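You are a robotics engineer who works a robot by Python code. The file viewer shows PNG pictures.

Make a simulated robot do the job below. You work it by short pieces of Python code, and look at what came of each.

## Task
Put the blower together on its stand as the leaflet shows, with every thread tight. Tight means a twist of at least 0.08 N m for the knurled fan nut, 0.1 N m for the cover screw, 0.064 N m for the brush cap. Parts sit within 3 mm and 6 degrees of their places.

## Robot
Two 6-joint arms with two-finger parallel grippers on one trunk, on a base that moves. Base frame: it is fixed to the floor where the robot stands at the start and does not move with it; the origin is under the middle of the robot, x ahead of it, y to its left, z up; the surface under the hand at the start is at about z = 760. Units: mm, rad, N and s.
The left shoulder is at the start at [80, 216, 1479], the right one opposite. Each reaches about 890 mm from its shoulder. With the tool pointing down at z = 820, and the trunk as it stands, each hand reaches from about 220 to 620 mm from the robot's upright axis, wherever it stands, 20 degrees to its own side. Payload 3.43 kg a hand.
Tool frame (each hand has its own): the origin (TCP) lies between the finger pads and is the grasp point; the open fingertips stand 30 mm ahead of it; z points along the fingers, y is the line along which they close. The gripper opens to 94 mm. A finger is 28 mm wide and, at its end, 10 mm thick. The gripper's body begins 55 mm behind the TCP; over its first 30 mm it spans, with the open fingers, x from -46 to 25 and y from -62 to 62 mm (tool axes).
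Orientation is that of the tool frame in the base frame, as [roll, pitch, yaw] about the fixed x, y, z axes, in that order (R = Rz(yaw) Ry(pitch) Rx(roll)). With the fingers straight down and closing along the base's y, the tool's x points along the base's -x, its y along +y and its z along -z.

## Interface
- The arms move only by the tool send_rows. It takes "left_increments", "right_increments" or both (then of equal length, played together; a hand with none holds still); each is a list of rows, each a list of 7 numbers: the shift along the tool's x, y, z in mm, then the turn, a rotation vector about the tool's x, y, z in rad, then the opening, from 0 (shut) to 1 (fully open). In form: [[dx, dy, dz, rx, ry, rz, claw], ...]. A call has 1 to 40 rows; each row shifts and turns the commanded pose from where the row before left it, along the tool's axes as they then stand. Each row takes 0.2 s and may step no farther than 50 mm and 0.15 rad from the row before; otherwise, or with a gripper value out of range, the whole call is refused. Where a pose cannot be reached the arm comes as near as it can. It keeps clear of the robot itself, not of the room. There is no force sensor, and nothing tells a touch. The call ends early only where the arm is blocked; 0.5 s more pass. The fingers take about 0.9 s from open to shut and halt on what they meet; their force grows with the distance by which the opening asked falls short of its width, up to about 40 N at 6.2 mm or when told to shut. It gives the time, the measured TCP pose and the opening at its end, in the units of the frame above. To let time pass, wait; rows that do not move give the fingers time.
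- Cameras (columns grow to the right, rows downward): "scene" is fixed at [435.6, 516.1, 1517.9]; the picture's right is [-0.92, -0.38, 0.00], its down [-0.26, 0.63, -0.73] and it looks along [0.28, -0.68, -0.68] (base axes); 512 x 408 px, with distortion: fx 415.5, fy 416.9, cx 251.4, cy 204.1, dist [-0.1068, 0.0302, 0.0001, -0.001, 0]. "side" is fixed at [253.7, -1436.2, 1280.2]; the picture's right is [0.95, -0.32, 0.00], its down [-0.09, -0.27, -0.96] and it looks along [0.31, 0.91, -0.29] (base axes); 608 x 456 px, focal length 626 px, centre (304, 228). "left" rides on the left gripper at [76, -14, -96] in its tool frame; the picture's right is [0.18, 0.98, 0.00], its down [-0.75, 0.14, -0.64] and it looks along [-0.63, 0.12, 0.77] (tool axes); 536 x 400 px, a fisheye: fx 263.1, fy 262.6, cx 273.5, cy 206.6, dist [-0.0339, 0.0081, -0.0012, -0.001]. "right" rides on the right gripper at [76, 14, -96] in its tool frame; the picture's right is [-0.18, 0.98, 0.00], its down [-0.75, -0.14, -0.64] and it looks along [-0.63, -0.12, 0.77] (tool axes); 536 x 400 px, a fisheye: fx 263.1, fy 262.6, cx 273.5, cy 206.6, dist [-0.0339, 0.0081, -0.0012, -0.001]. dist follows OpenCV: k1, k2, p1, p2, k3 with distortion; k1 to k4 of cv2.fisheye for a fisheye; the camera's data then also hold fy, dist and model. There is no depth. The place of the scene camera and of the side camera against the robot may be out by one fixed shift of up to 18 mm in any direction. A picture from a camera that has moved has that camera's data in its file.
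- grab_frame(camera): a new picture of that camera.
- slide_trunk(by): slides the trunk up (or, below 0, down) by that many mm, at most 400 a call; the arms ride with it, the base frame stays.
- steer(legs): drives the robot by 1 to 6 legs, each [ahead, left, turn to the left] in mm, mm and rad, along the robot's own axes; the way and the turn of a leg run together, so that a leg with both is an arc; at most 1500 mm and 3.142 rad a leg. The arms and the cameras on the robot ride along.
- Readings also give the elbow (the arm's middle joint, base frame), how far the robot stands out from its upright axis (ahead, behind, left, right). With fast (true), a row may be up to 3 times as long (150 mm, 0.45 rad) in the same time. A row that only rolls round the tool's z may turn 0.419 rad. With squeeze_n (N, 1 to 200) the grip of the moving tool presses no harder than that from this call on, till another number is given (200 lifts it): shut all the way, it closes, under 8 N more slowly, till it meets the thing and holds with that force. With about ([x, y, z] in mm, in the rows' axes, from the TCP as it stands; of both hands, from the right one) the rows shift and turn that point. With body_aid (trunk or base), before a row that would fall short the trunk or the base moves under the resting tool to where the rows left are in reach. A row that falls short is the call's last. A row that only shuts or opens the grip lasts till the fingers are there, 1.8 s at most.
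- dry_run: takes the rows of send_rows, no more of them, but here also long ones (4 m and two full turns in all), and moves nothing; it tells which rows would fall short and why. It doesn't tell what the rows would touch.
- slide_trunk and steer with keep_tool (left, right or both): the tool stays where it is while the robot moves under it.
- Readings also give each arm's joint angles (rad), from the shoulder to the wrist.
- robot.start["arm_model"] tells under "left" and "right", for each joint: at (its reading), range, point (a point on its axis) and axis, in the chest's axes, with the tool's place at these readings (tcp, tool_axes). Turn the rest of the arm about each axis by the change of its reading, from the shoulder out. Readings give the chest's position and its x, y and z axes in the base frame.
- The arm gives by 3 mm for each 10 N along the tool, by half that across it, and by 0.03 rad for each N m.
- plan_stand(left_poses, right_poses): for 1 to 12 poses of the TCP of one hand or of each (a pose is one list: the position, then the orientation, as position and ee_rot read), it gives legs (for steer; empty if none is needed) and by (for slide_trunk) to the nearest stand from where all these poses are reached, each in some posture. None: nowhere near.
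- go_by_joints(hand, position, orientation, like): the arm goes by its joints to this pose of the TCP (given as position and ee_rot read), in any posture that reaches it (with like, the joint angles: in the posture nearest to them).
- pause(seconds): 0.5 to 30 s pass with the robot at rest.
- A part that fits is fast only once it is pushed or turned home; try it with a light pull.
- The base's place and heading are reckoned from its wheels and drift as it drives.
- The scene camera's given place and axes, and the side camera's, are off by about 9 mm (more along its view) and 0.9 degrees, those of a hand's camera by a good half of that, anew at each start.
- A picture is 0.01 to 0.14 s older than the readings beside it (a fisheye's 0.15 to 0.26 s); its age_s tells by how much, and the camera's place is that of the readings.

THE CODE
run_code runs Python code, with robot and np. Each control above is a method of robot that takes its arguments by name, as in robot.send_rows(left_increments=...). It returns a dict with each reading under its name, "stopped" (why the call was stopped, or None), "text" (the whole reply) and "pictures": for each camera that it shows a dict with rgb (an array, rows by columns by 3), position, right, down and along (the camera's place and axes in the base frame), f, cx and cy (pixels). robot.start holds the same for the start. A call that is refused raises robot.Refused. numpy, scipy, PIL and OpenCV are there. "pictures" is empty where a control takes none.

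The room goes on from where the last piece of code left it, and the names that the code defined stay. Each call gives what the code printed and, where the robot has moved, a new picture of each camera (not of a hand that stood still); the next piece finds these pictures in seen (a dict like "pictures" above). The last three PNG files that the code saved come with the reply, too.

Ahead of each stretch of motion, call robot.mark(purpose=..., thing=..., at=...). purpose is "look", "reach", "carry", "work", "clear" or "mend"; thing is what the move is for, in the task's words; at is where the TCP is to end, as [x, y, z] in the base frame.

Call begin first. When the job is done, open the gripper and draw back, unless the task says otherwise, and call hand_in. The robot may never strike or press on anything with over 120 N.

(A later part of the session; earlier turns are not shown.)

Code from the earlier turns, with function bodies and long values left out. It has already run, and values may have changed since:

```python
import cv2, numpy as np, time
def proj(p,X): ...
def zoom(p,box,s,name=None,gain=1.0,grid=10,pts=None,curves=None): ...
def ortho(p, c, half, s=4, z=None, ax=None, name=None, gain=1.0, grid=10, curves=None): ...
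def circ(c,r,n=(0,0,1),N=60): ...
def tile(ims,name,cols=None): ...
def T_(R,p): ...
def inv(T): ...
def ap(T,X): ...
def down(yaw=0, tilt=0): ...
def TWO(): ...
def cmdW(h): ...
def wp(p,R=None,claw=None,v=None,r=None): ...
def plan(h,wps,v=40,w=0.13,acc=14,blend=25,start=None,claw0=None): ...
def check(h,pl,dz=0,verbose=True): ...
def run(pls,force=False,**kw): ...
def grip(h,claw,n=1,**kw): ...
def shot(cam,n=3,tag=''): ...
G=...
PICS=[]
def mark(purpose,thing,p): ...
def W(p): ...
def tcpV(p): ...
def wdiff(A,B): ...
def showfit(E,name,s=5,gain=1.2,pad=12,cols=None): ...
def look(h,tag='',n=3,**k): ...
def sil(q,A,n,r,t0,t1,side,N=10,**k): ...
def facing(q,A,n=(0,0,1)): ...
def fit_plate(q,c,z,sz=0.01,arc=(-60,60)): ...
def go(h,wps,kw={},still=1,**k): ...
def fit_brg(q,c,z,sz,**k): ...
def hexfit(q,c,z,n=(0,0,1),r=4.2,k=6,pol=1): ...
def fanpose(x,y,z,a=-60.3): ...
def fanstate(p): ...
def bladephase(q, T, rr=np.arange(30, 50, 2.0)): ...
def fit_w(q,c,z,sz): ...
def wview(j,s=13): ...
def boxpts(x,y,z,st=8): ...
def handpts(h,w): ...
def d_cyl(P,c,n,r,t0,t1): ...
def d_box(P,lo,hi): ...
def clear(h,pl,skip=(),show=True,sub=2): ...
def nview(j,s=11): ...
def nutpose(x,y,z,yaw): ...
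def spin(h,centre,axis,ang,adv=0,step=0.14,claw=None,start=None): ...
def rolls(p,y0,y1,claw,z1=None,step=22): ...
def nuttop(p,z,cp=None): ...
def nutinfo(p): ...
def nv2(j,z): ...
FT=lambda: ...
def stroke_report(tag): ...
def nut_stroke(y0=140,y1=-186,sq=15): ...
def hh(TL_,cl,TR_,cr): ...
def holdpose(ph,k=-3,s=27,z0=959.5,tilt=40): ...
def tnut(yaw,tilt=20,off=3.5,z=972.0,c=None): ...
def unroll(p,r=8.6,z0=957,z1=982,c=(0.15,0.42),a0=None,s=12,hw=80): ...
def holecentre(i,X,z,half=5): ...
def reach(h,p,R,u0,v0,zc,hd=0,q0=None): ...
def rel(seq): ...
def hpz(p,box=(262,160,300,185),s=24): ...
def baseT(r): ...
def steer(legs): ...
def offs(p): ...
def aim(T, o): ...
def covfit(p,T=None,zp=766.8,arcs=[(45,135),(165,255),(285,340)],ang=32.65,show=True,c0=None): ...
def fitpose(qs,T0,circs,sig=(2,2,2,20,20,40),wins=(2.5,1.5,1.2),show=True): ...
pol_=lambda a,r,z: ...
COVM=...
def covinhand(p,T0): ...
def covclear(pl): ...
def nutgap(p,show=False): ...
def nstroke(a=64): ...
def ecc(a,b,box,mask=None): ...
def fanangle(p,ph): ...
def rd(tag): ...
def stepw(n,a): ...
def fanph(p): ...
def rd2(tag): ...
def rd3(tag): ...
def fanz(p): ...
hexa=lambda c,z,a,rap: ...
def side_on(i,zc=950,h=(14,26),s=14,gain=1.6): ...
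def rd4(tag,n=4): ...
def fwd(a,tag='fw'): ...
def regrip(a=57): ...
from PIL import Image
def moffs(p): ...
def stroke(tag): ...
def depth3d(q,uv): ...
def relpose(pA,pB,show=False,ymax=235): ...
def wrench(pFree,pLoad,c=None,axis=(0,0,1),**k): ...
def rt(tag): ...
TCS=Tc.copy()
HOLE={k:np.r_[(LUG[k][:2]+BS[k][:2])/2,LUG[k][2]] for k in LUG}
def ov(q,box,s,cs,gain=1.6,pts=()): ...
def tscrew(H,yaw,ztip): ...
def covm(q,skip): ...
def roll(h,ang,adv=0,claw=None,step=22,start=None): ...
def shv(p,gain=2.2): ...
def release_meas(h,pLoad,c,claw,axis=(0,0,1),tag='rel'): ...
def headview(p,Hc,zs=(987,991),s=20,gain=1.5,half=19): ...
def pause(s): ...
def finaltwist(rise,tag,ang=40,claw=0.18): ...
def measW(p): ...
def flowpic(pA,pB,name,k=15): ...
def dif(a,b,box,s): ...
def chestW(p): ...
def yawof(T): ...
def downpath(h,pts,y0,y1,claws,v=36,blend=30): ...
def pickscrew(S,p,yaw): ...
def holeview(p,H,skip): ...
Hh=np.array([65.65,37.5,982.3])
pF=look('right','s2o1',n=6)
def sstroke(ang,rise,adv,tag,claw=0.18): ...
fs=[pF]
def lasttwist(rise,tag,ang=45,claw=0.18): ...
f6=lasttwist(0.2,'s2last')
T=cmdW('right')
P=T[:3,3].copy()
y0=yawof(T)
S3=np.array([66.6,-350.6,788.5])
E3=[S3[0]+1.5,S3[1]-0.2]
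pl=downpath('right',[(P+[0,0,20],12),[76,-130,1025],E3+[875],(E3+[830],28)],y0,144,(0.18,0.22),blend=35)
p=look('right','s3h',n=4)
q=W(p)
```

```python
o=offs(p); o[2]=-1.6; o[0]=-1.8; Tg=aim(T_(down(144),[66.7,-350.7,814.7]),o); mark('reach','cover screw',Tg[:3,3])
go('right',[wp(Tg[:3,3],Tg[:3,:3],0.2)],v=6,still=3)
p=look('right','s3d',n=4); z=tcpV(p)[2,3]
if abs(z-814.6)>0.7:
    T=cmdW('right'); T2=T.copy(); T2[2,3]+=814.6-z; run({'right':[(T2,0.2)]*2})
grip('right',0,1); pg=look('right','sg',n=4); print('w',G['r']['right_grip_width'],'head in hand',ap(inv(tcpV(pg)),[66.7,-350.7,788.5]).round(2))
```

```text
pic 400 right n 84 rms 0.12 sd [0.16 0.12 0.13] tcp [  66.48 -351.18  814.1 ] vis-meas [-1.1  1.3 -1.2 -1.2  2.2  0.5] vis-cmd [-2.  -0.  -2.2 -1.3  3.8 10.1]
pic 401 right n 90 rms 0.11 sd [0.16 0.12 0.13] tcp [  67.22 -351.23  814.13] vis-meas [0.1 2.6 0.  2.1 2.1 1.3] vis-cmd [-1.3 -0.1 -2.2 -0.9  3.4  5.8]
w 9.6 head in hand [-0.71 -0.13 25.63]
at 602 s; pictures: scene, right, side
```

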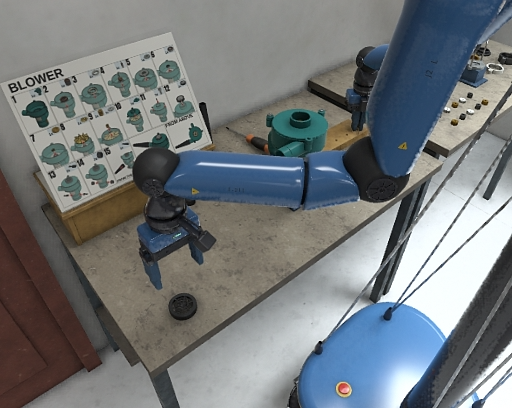

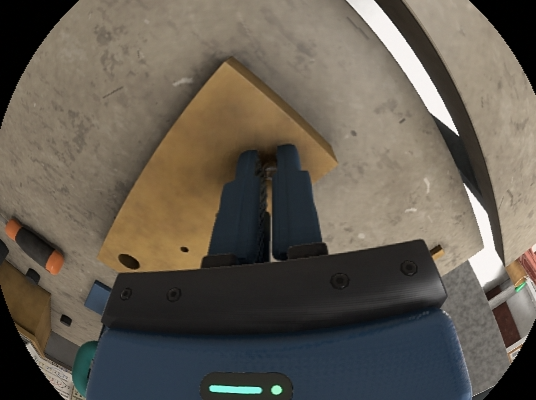

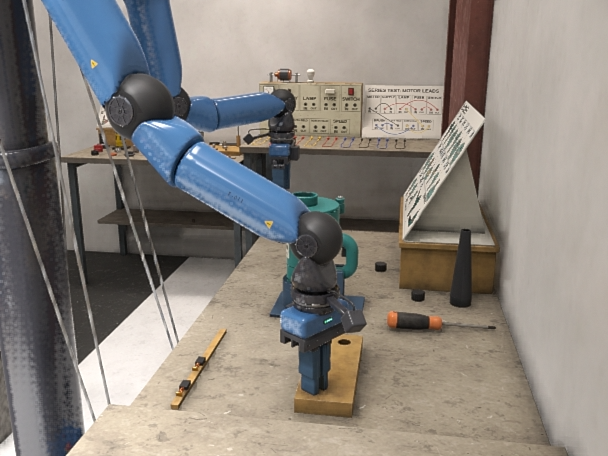

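```python
SIH=np.array([-0.6,0,43.8]); H=HOLE['b1'].copy(); H[2]=982.6; T=cmdW('right'); P=T[:3,3].copy(); R=T[:3,:3]
Ta=aim(tscrew(H,202,H[2]+2.5),np.array([-2.3,-0.7,-0.3,-1,2,6])); mark('carry','cover screw',Ta[:3,3])
pl=plan('right',[wp(P+[0,0,20],R,0,v=8),wp(P+[0,6,60],R,0),wp([40,-135,1036],down(180),0),wp([-32,-15,1040],down(196),0),wp(Ta[:3,3]+[5,-8,11],down(201),0),wp(Ta[:3,3],Ta[:3,:3],0,v=8)],v=38,blend=18)
check('right',pl); clear('right',pl)
print([(ap(A,SIH).round(0)) for A,_ in pl[-10:]])
run({'right':pl+[pl[-1]]*4})
p=look('right','s3ov',n=6); q=W(p); tip=ap(tcpV(p),SIH); print(tip-H)
tile([ov(q,(240,125,305,190),14,[],gain=2.0),ov(q,(240,125,305,190),14,[circ(H,3.2,N=30),circ(H,8,N=40),circ(tip,2.4,N=30)],gain=2.0)],'z.png')
```

```text
right rows 20 worst margin,joint,row (np.float64(0.048), 5, 14) err 0.0 end q [-0.77  0.22  0.    1.69  0.   -1.92 -2.76]
right clearance {'bench': (32.2, 0), 'block': (8.3, 0), 'bosses': (27.2, 19), 'volute': (27.2, 19), 'outlet': (28.7, 19)}
[array([  43., -160.,  973.]), array([  36., -131.,  991.]), array([ 18., -99., 993.]), array([ -1., -67., 994.]), array([-21., -35., 996.]), array([-39.,  -4., 996.]), array([-52.,  20., 996.]), array([-58.,  31., 995.]), array([-61.,  36., 990.]), array([-63.,  39., 985.])]
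pic 402 right n 3 rms 0.17 sd [0.62 0.55 0.54] tcp [ -64.6    39.34 1025.43] vis-meas [-0.9  0.6  0.1  0.8  0.9 -1.2] vis-cmd [-1.7 -0.2 -3.8 -2.3  4.9  0.6]
[ 0.51  0.41 -0.97]
at 607 s; pictures: scene, right, side, z.png
```

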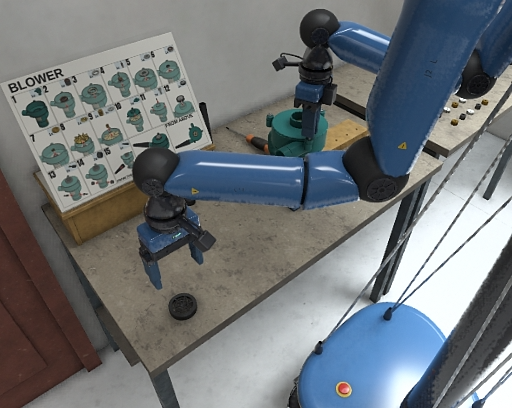

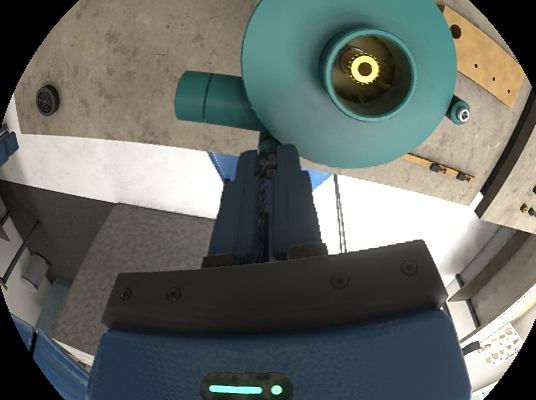

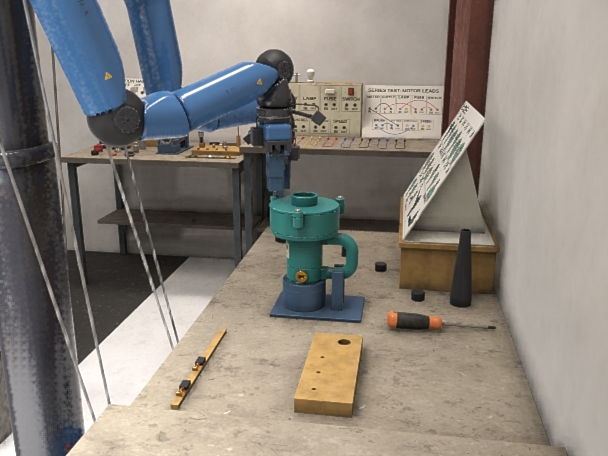

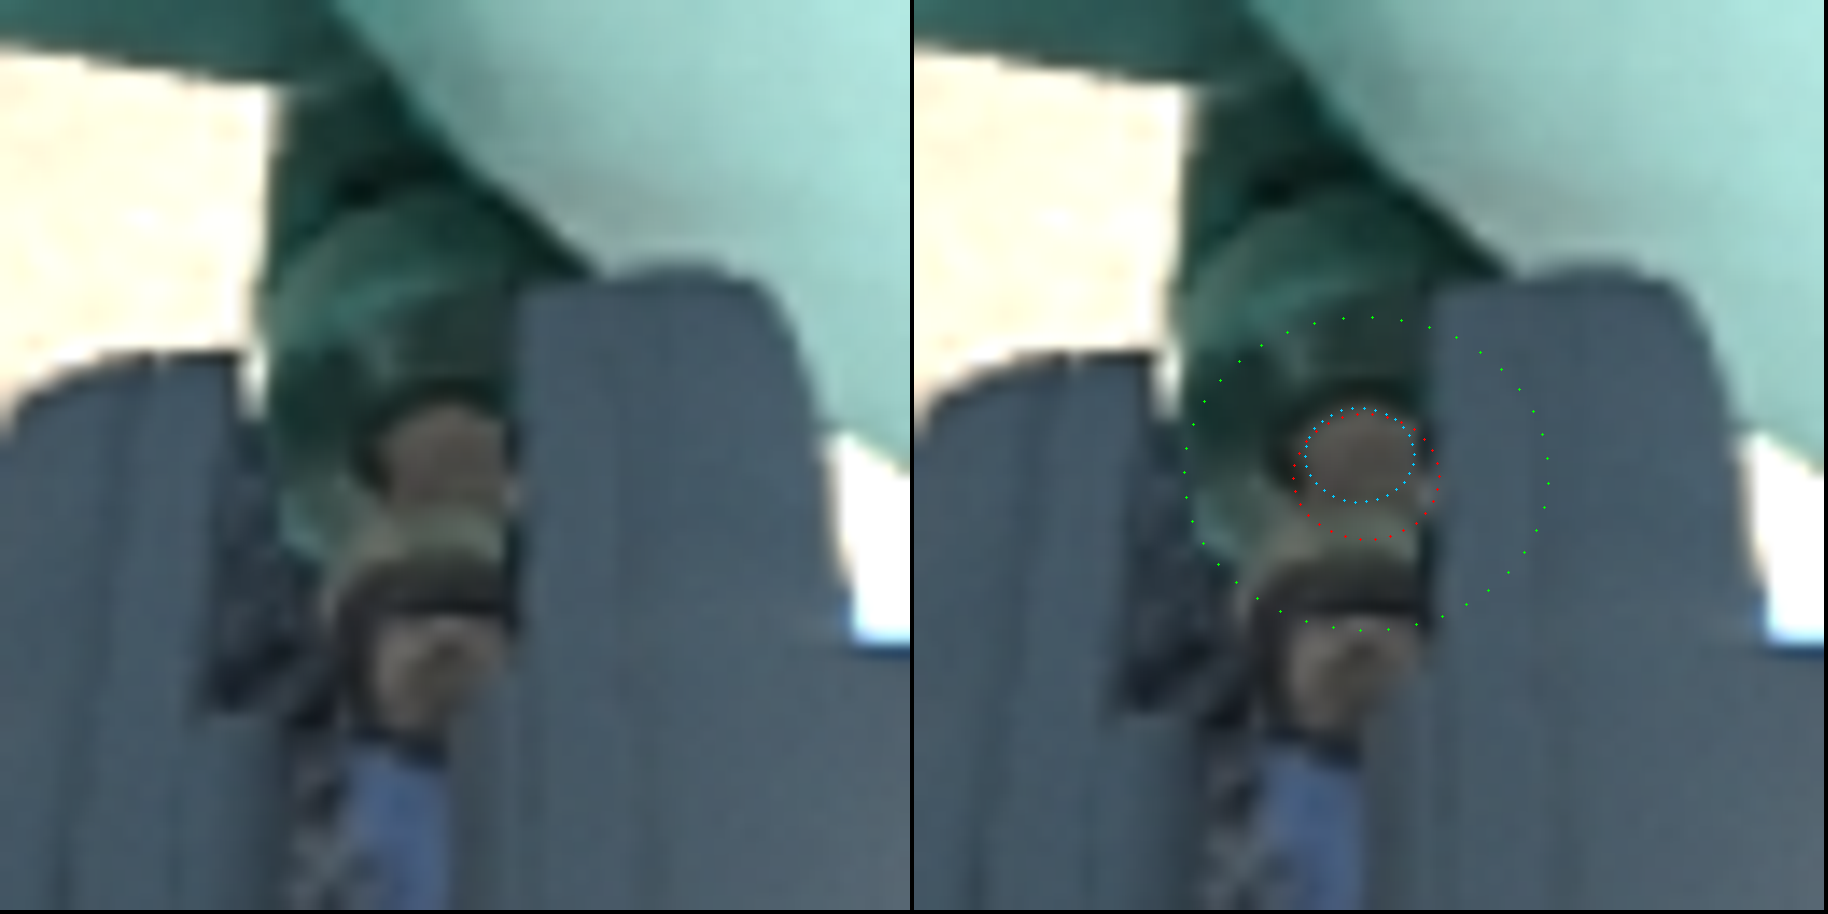

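```python
def covrel(p,show=False):
    q=W(p); C=ap(inv(TCS),q['position']); m=[(COVM[1][0],22.0,(0,360),1,None),(np.array([0,0,0.]),67.76,[(160,230),(250,275),(50,85),(-30,-10)],-1,(-1,0.6,0.4))]
    Tq,E=fitpose(q,TCS,m[:1],sig=(2,2,2,1,1,1),wins=(3,2,1.2),show=False)
    if show: showfit(E,'z2.png')
    return wdiff(Tq,TCS)[:3]
print(covrel(p,True).round(2), ap(TWO(),G['r']['chest position']))
T=cmdW('right'); P=T[:3,3].copy(); R=T[:3,:3]
run({'right':[(T_(R,P-[0,0,z]),0) for z in (2,5,8,10,11,11,11)]})
p=look('right','s3in',n=4); print(ap(tcpV(p),SIH).round(2),covrel(p).round(2),G['r']['right_grip_width'],G['r']['right_joint angles'],moffs(p).round(1))
Image.fromarray(shv(p)).save('z.png')
```

```text
[1.8  1.77 6.48] [-450.32  -42.02 1506.18]
pic 403 right n 149 rms 0.05 sd [0.14 0.27 0.19] tcp [ -65.74   38.91 1017.19] vis-meas [ 0.3 -0.  -0.9  1.6  2.6  1.1] vis-cmd [-2.8 -0.7 -1.  -2.5  3.1  2.8]
[-66.35  38.63 973.39] [-0.83  1.48  6.29] 9.5 [-0.771, 0.211, 0.0, 1.676, -0.002, -1.887, -2.752] [-3.1 -0.7 -0.2 -4.1  0.5  1.7]
at 609 s; pictures: scene, right, side, z2.png, z.png
```

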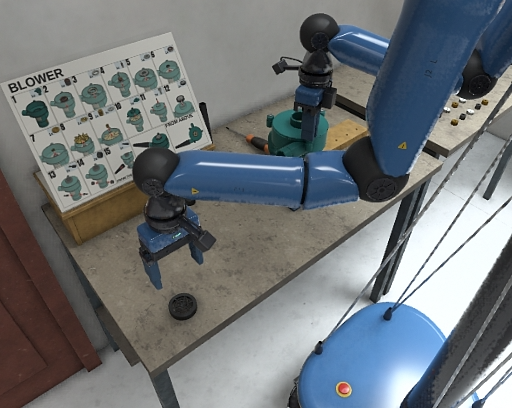

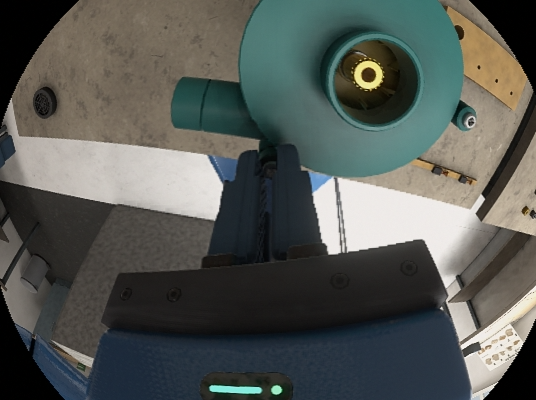

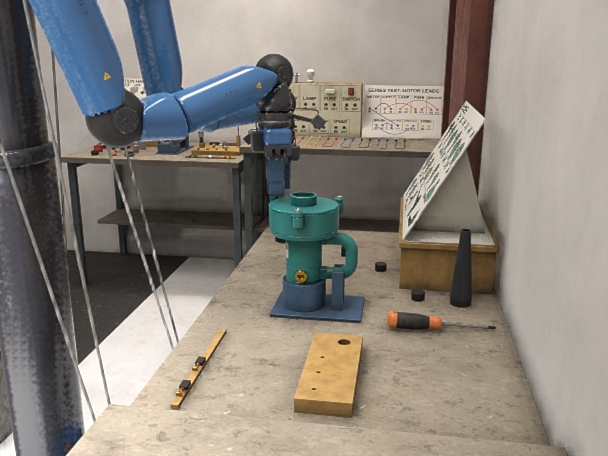

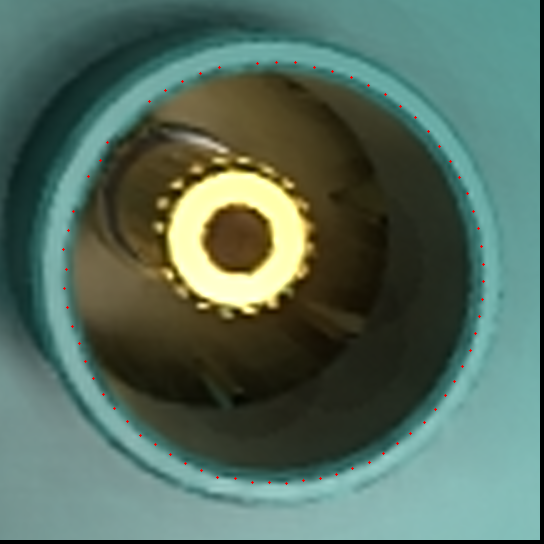

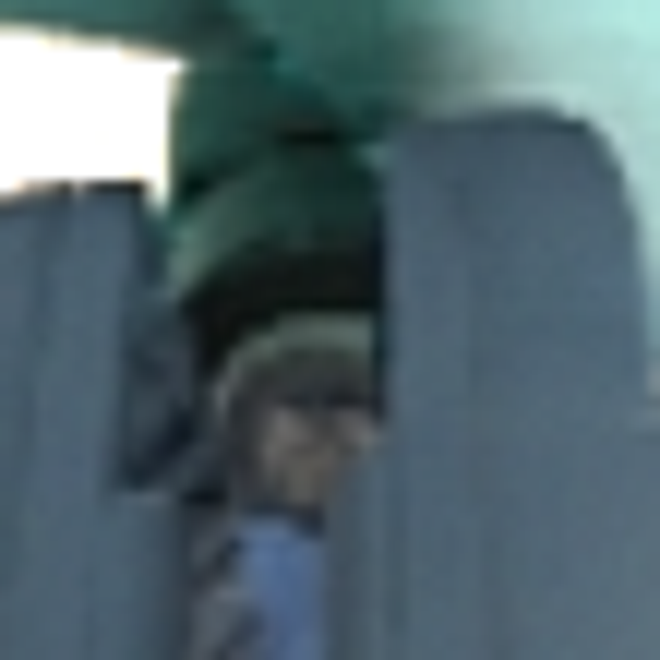

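```python
mark('work','cover screw',cmdW('right')[:3,3]-[0,0,2])
m=roll('right',316,0.8,0); run({'right':m+[m[-1]]*1})
p=look('right','s3t1',n=4); print(ap(tcpV(p),SIH).round(2),G['r']['right_grip_width'],G['r']['right_joint angles'])
grip('right',0.18,1); pF=look('right','s3o1',n=6); Hh=np.array([-66.0,38.6,982.5])
tile(headview(pF,Hh),'z.png',cols=2)
```

```text
pic 404 right n 0 rms None sd [0.65 0.66 0.64] tcp [ -64.02   38.95 1016.78] vis-meas [ 0.2  0.1  0.1  0.   0.1 -0.2] vis-cmd [-1.1 -0.6 -0.6 -0.9 -1.7  5.6]
[-64.1   38.41 972.98] 9.5 [-0.771, 0.211, 0.0, 1.672, 0.0, -1.881, 2.759]
pic 405 right n 129 rms 0.1 sd [0.18 0.19 0.16] tcp [ -65.96   38.75 1012.57] vis-meas [-1.3  1.1 -0.8 -1.1  2.5 -2.9] vis-cmd [-3.  -0.8 -4.8 -2.   0.7  2.8]
at 613 s; pictures: scene, right, side, z.png
```

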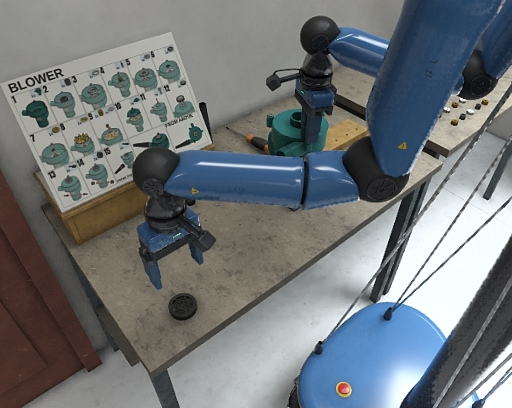

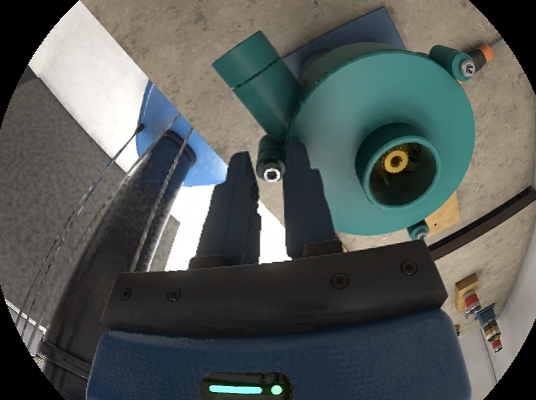

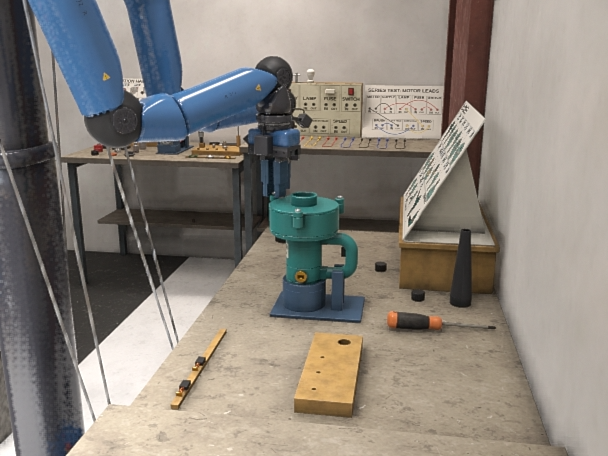

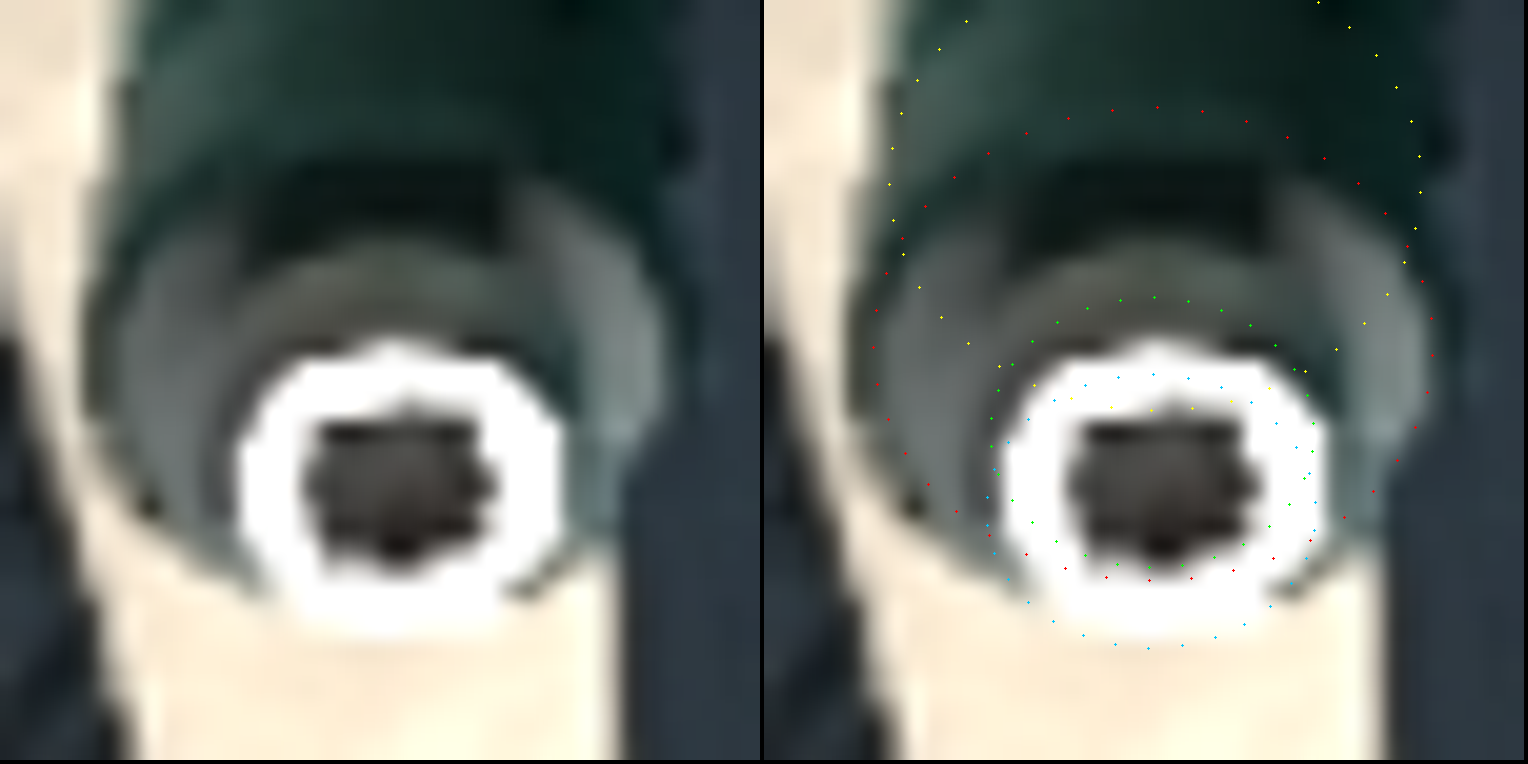

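```python
fs=[pF]
for k in range(4):
    z=0.5*(tcpV(fs[-1])[2,3]+measW(fs[-1])[2,3]-0.6); fs.append(sstroke(316,float(np.clip(1014.3-z,0,1.7)),0.85,'s3t%d'%(k+2)))
tile([headview(f,Hh,s=12,gain=1.1)[1] for f in fs],'z.png',cols=3)
```

```text
s3t2 9.3 9.3 open tcp [ -65.43   39.11 1013.44]
s3t3 9.5 9.5 open tcp [ -66.41   38.7  1013.79]
s3t4 9.7 9.7 open tcp [ -65.55   38.99 1012.61]
s3t5 9.5 9.5 open tcp [ -65.78   39.03 1013.  ]
at 648 s; pictures: scene, side, z.png
```

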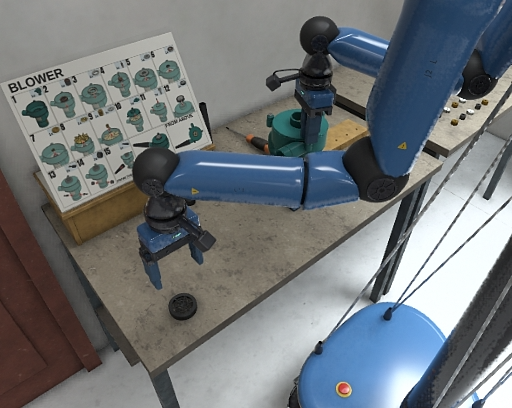

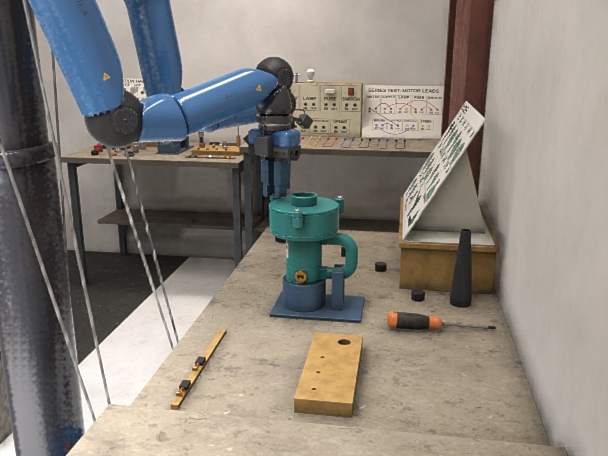

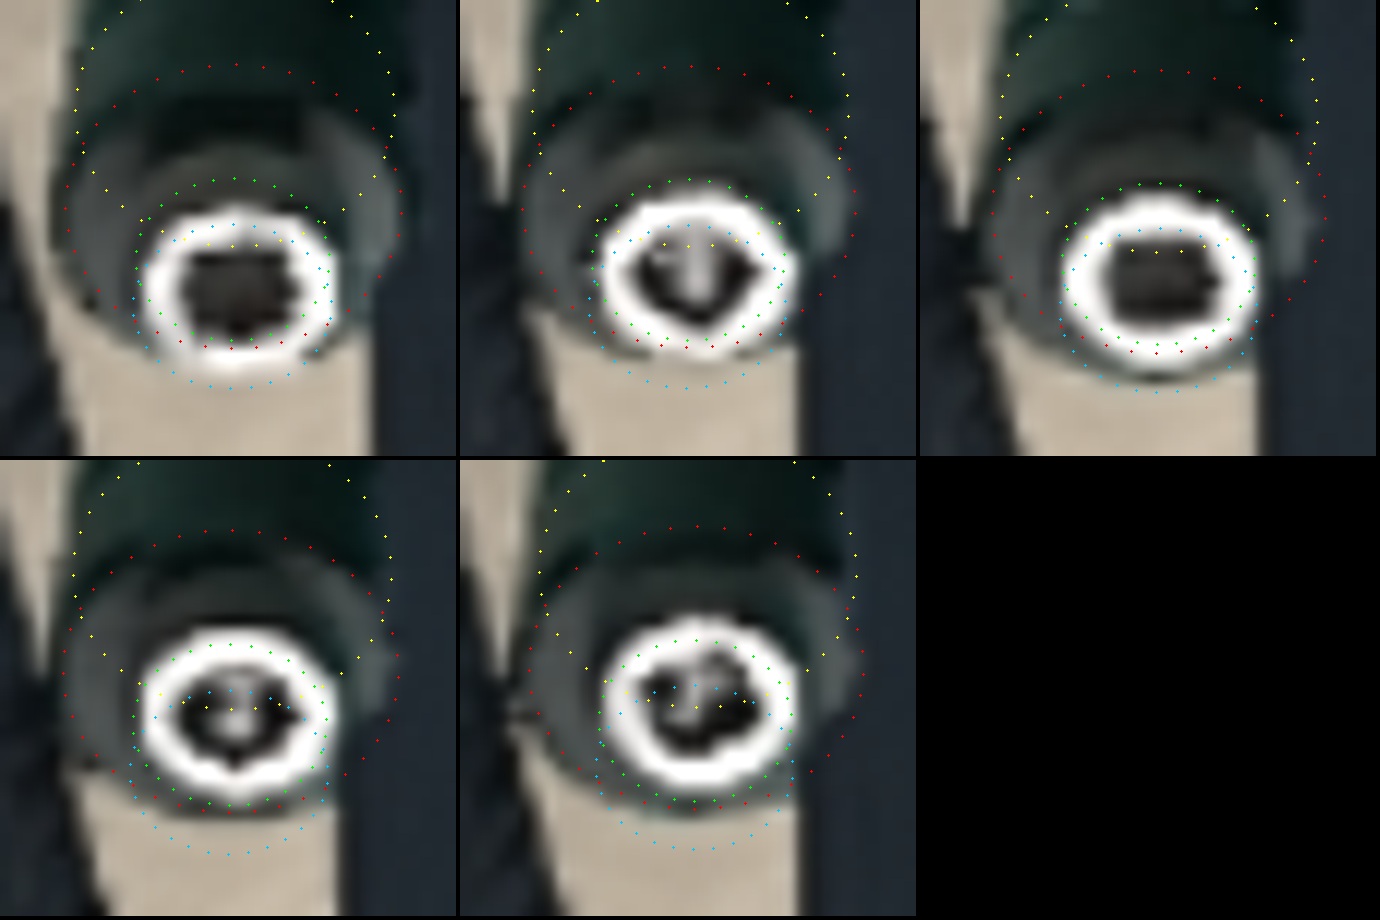

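```python
f6=lasttwist(0.2,'s3last')
tile([headview(f,Hh,s=20,gain=1.1)[0] for f in (fs[-1],f6)],'z.png',cols=2)
```

```text
9.7 9.6 [ -64.74   39.09 1013.15]
at 652 s; pictures: scene, side, z.png
```

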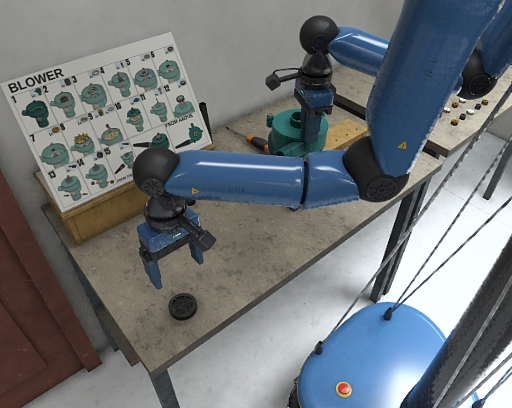

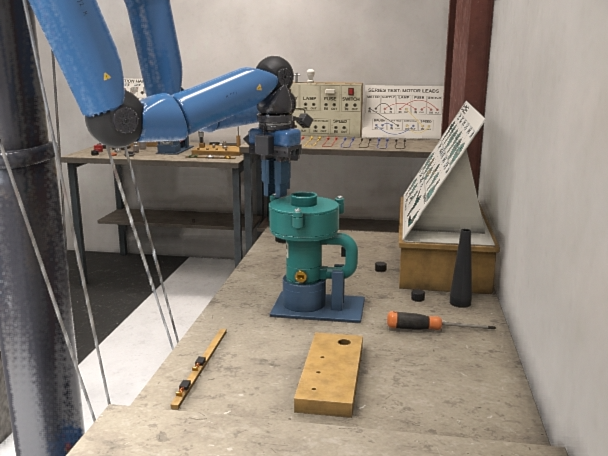

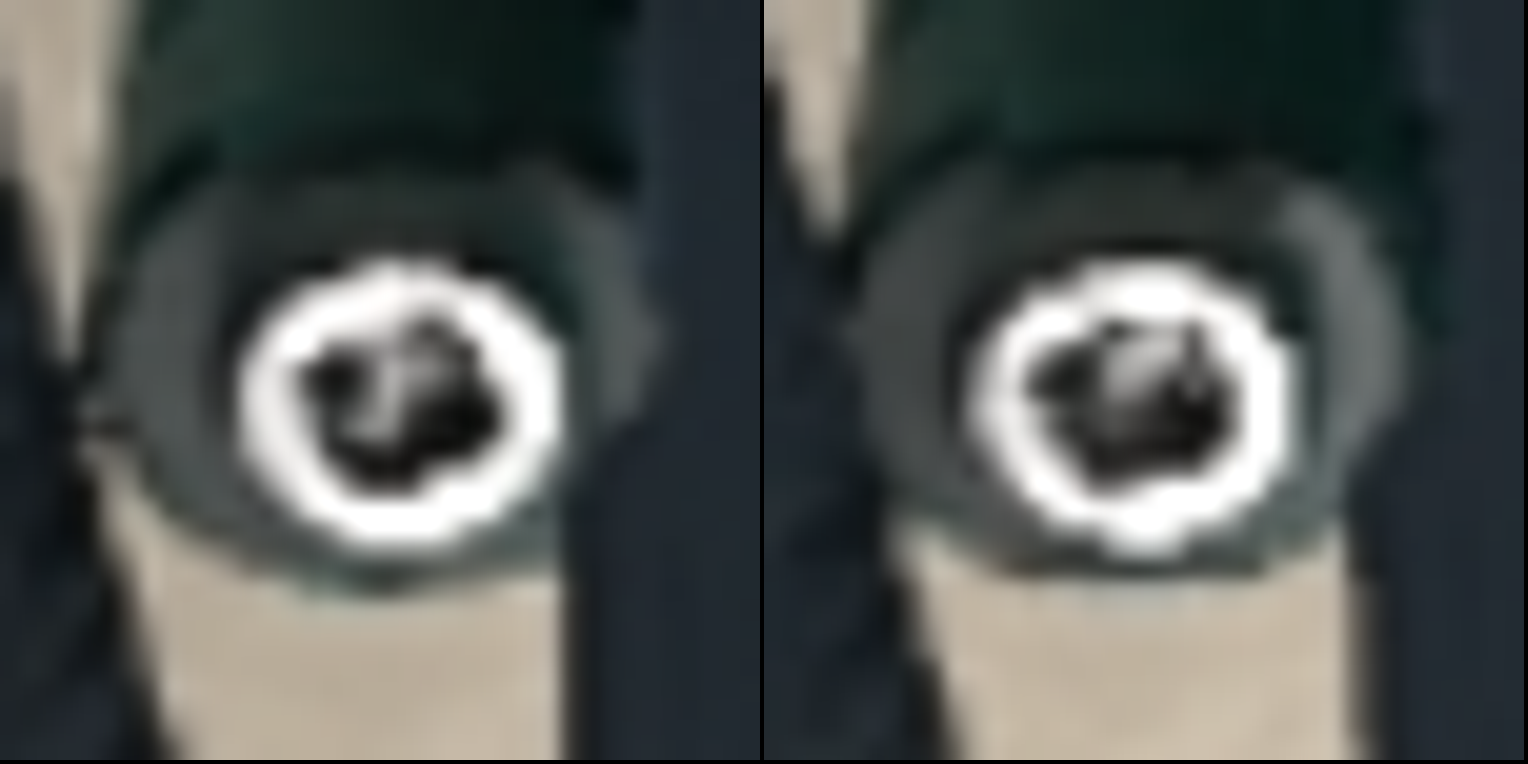

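```python
PI={x['id']:x for x in PICS}
# which hand pictures see the leaflet from close by
best=[]
for i,p in PI.items():
    if p['cam'] in ('left','right'):
        try:
            q=W(p); X=np.array([[260,330,930.]]); d=X[0]-q['position']; c=d@q['along']/np.linalg.norm(d); u=np.array(proj(q,X)).ravel()
            if c>0.5 and u[1]<240: best.append((round(np.linalg.norm(d)),i,p['cam'],p['tag'],u.round()))
        except Exception as e: pass
print(sorted(best,key=lambda t:t[0])[:10])
sc=shot('scene',n=24)
Image.fromarray(np.clip(sc['f32'][35:215,0:220],0,255).astype(np.uint8)).resize((1980,1620),Image.LANCZOS).save('leaf.png')
pg=look('left','grille',n=8)
tile([zoom(pg,(234,68,314,148),11,gain=2.5,grid=0),zoom(PI[151],(0,0,536,400),2,gain=1.3,grid=0)],'z.png')
```

```text
[(469, 10, 'left', 'way1', array([454., 219.])), (485, 64, 'left', 'fan over shaft', array([528., 220.])), (535, 4, 'left', 'stand1', array([435., 215.])), (554, 8, 'left', 'raised', array([429., 206.])), (569, 32, 'right', 'armature high', array([405., 227.])), (600, 300, 'right', 'open', array([269., 215.])), (600, 312, 'right', 's0', array([269., 216.])), (600, 316, 'right', 's2', array([269., 216.])), (600, 320, 'right', 'p8', array([268., 216.])), (600, 334, 'right', 'op', array([268., 216.]))]
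pic 412 left n 312 rms 0.07 sd [0.08 0.09 0.08] tcp [-125.16  444.06  924.67] vis-meas [-0.5  1.3 -0.2  0.6 -1.3 -0.9] vis-cmd [-0.2  3.1  4.7  4.5  5.1 -5.8]
at 652 s; pictures: leaf.png
```

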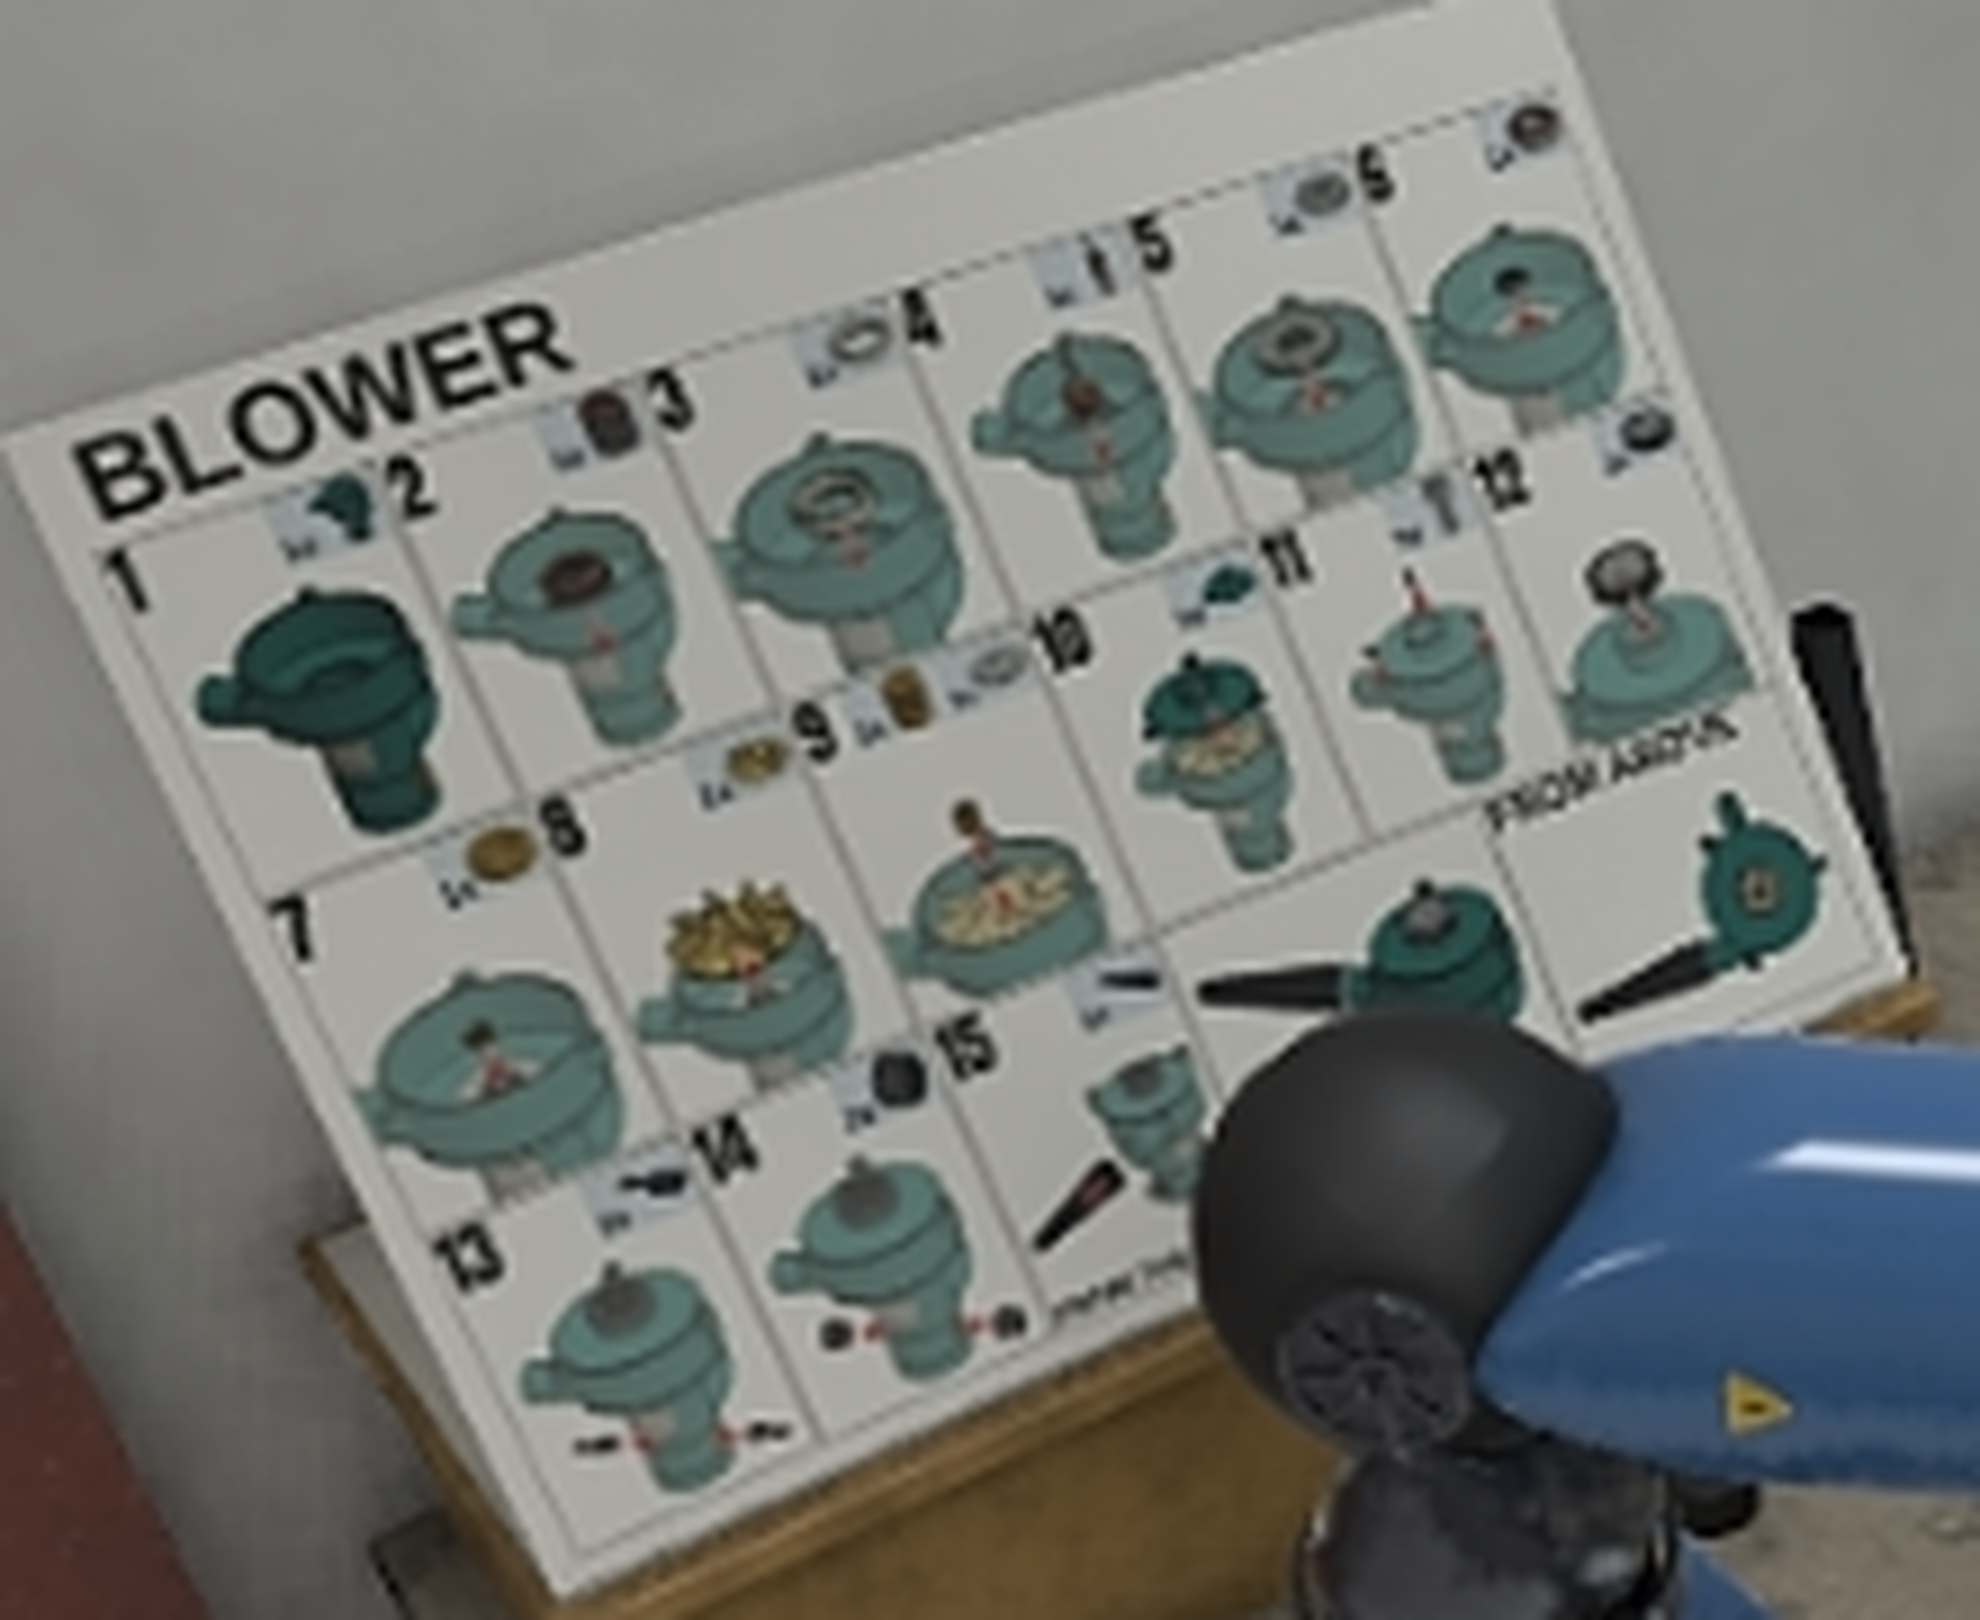

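```python
q=W(pg)
ims=[ortho(W(PI[i]) if i else q,[-121,441,774.5],40,11,gain=2.6,grid=10,curves=[circ([-121,441,774.5],29)]) for i in (0,151,21)]
for i in (151,21): print(i,W(PI[i])['position'].round(0))
print(q['position'].round(0))
tile(ims,'z.png',cols=2)
```

```text
151 [-149.  425.  939.]
21 [-174.  220. 1092.]
[-198.  429. 1016.]
at 652 s; pictures: z.png
```

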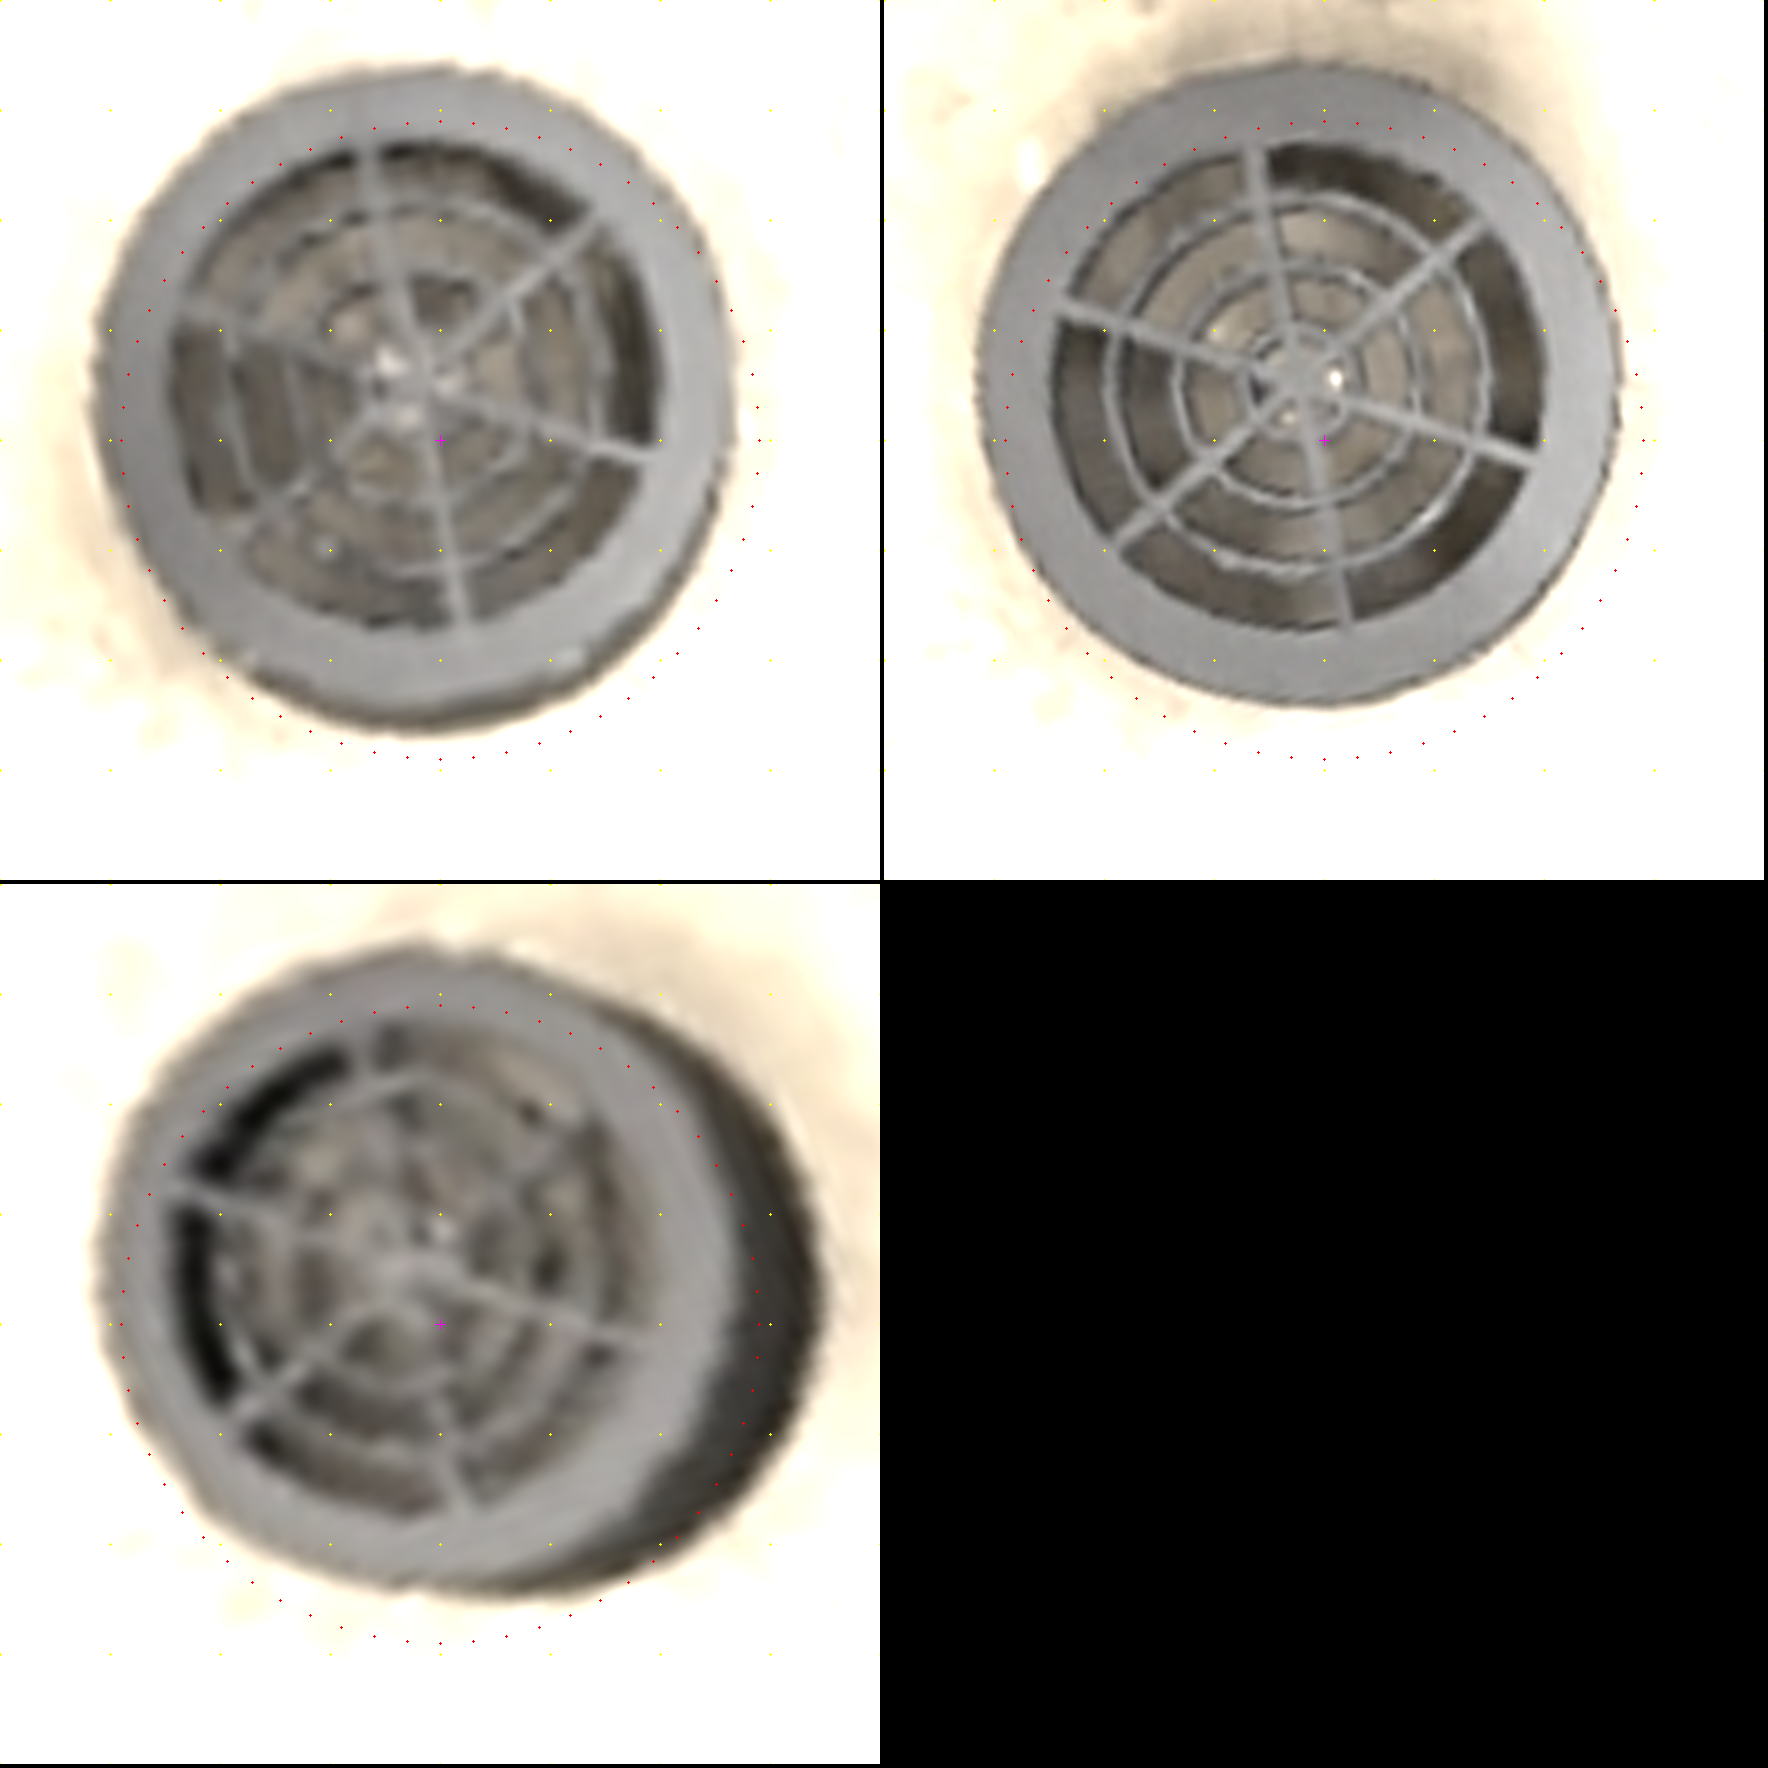

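```python
def views(X,maxd=400,n=12,ymax=235,minid=0):
    best=[]
    for i,p in PI.items():
        if p['cam'] in ('left','right') and i>=minid:
            try:
                q=W(p); d=np.array(X)-q['position']; c=d@q['along']/np.linalg.norm(d); u=np.array(proj(q,np.array([X],float))).ravel()
                if c>0.55 and 5<u[1]<ymax and np.linalg.norm(d)<maxd: best.append((int(np.linalg.norm(d)),i,p['cam'],p['tag'],u.round(),q['position'].round()))
            except Exception as e: pass
    best.sort(key=lambda t:t[0])
    for b in best[:n]: print(b)
    return best
b=views([-131,-275,772],n=14)
```

```text
(191, 57, 'right', 'spacer held', array([120., 198.]), array([-208., -152.,  898.]))
(228, 47, 'right', 'pre spacer', array([147., 162.]), array([-209., -153.,  948.]))
(351, 1, 'right', 'start', array([218., 110.]), array([-257., -237., 1098.]))
(370, 5, 'right', 'stand1', array([388.,  98.]), array([-243., -410., 1098.]))
(396, 9, 'right', 'raised', array([380.,  92.]), array([-243., -409., 1129.]))
at 652 s; pictures: none, as the robot has not moved
```

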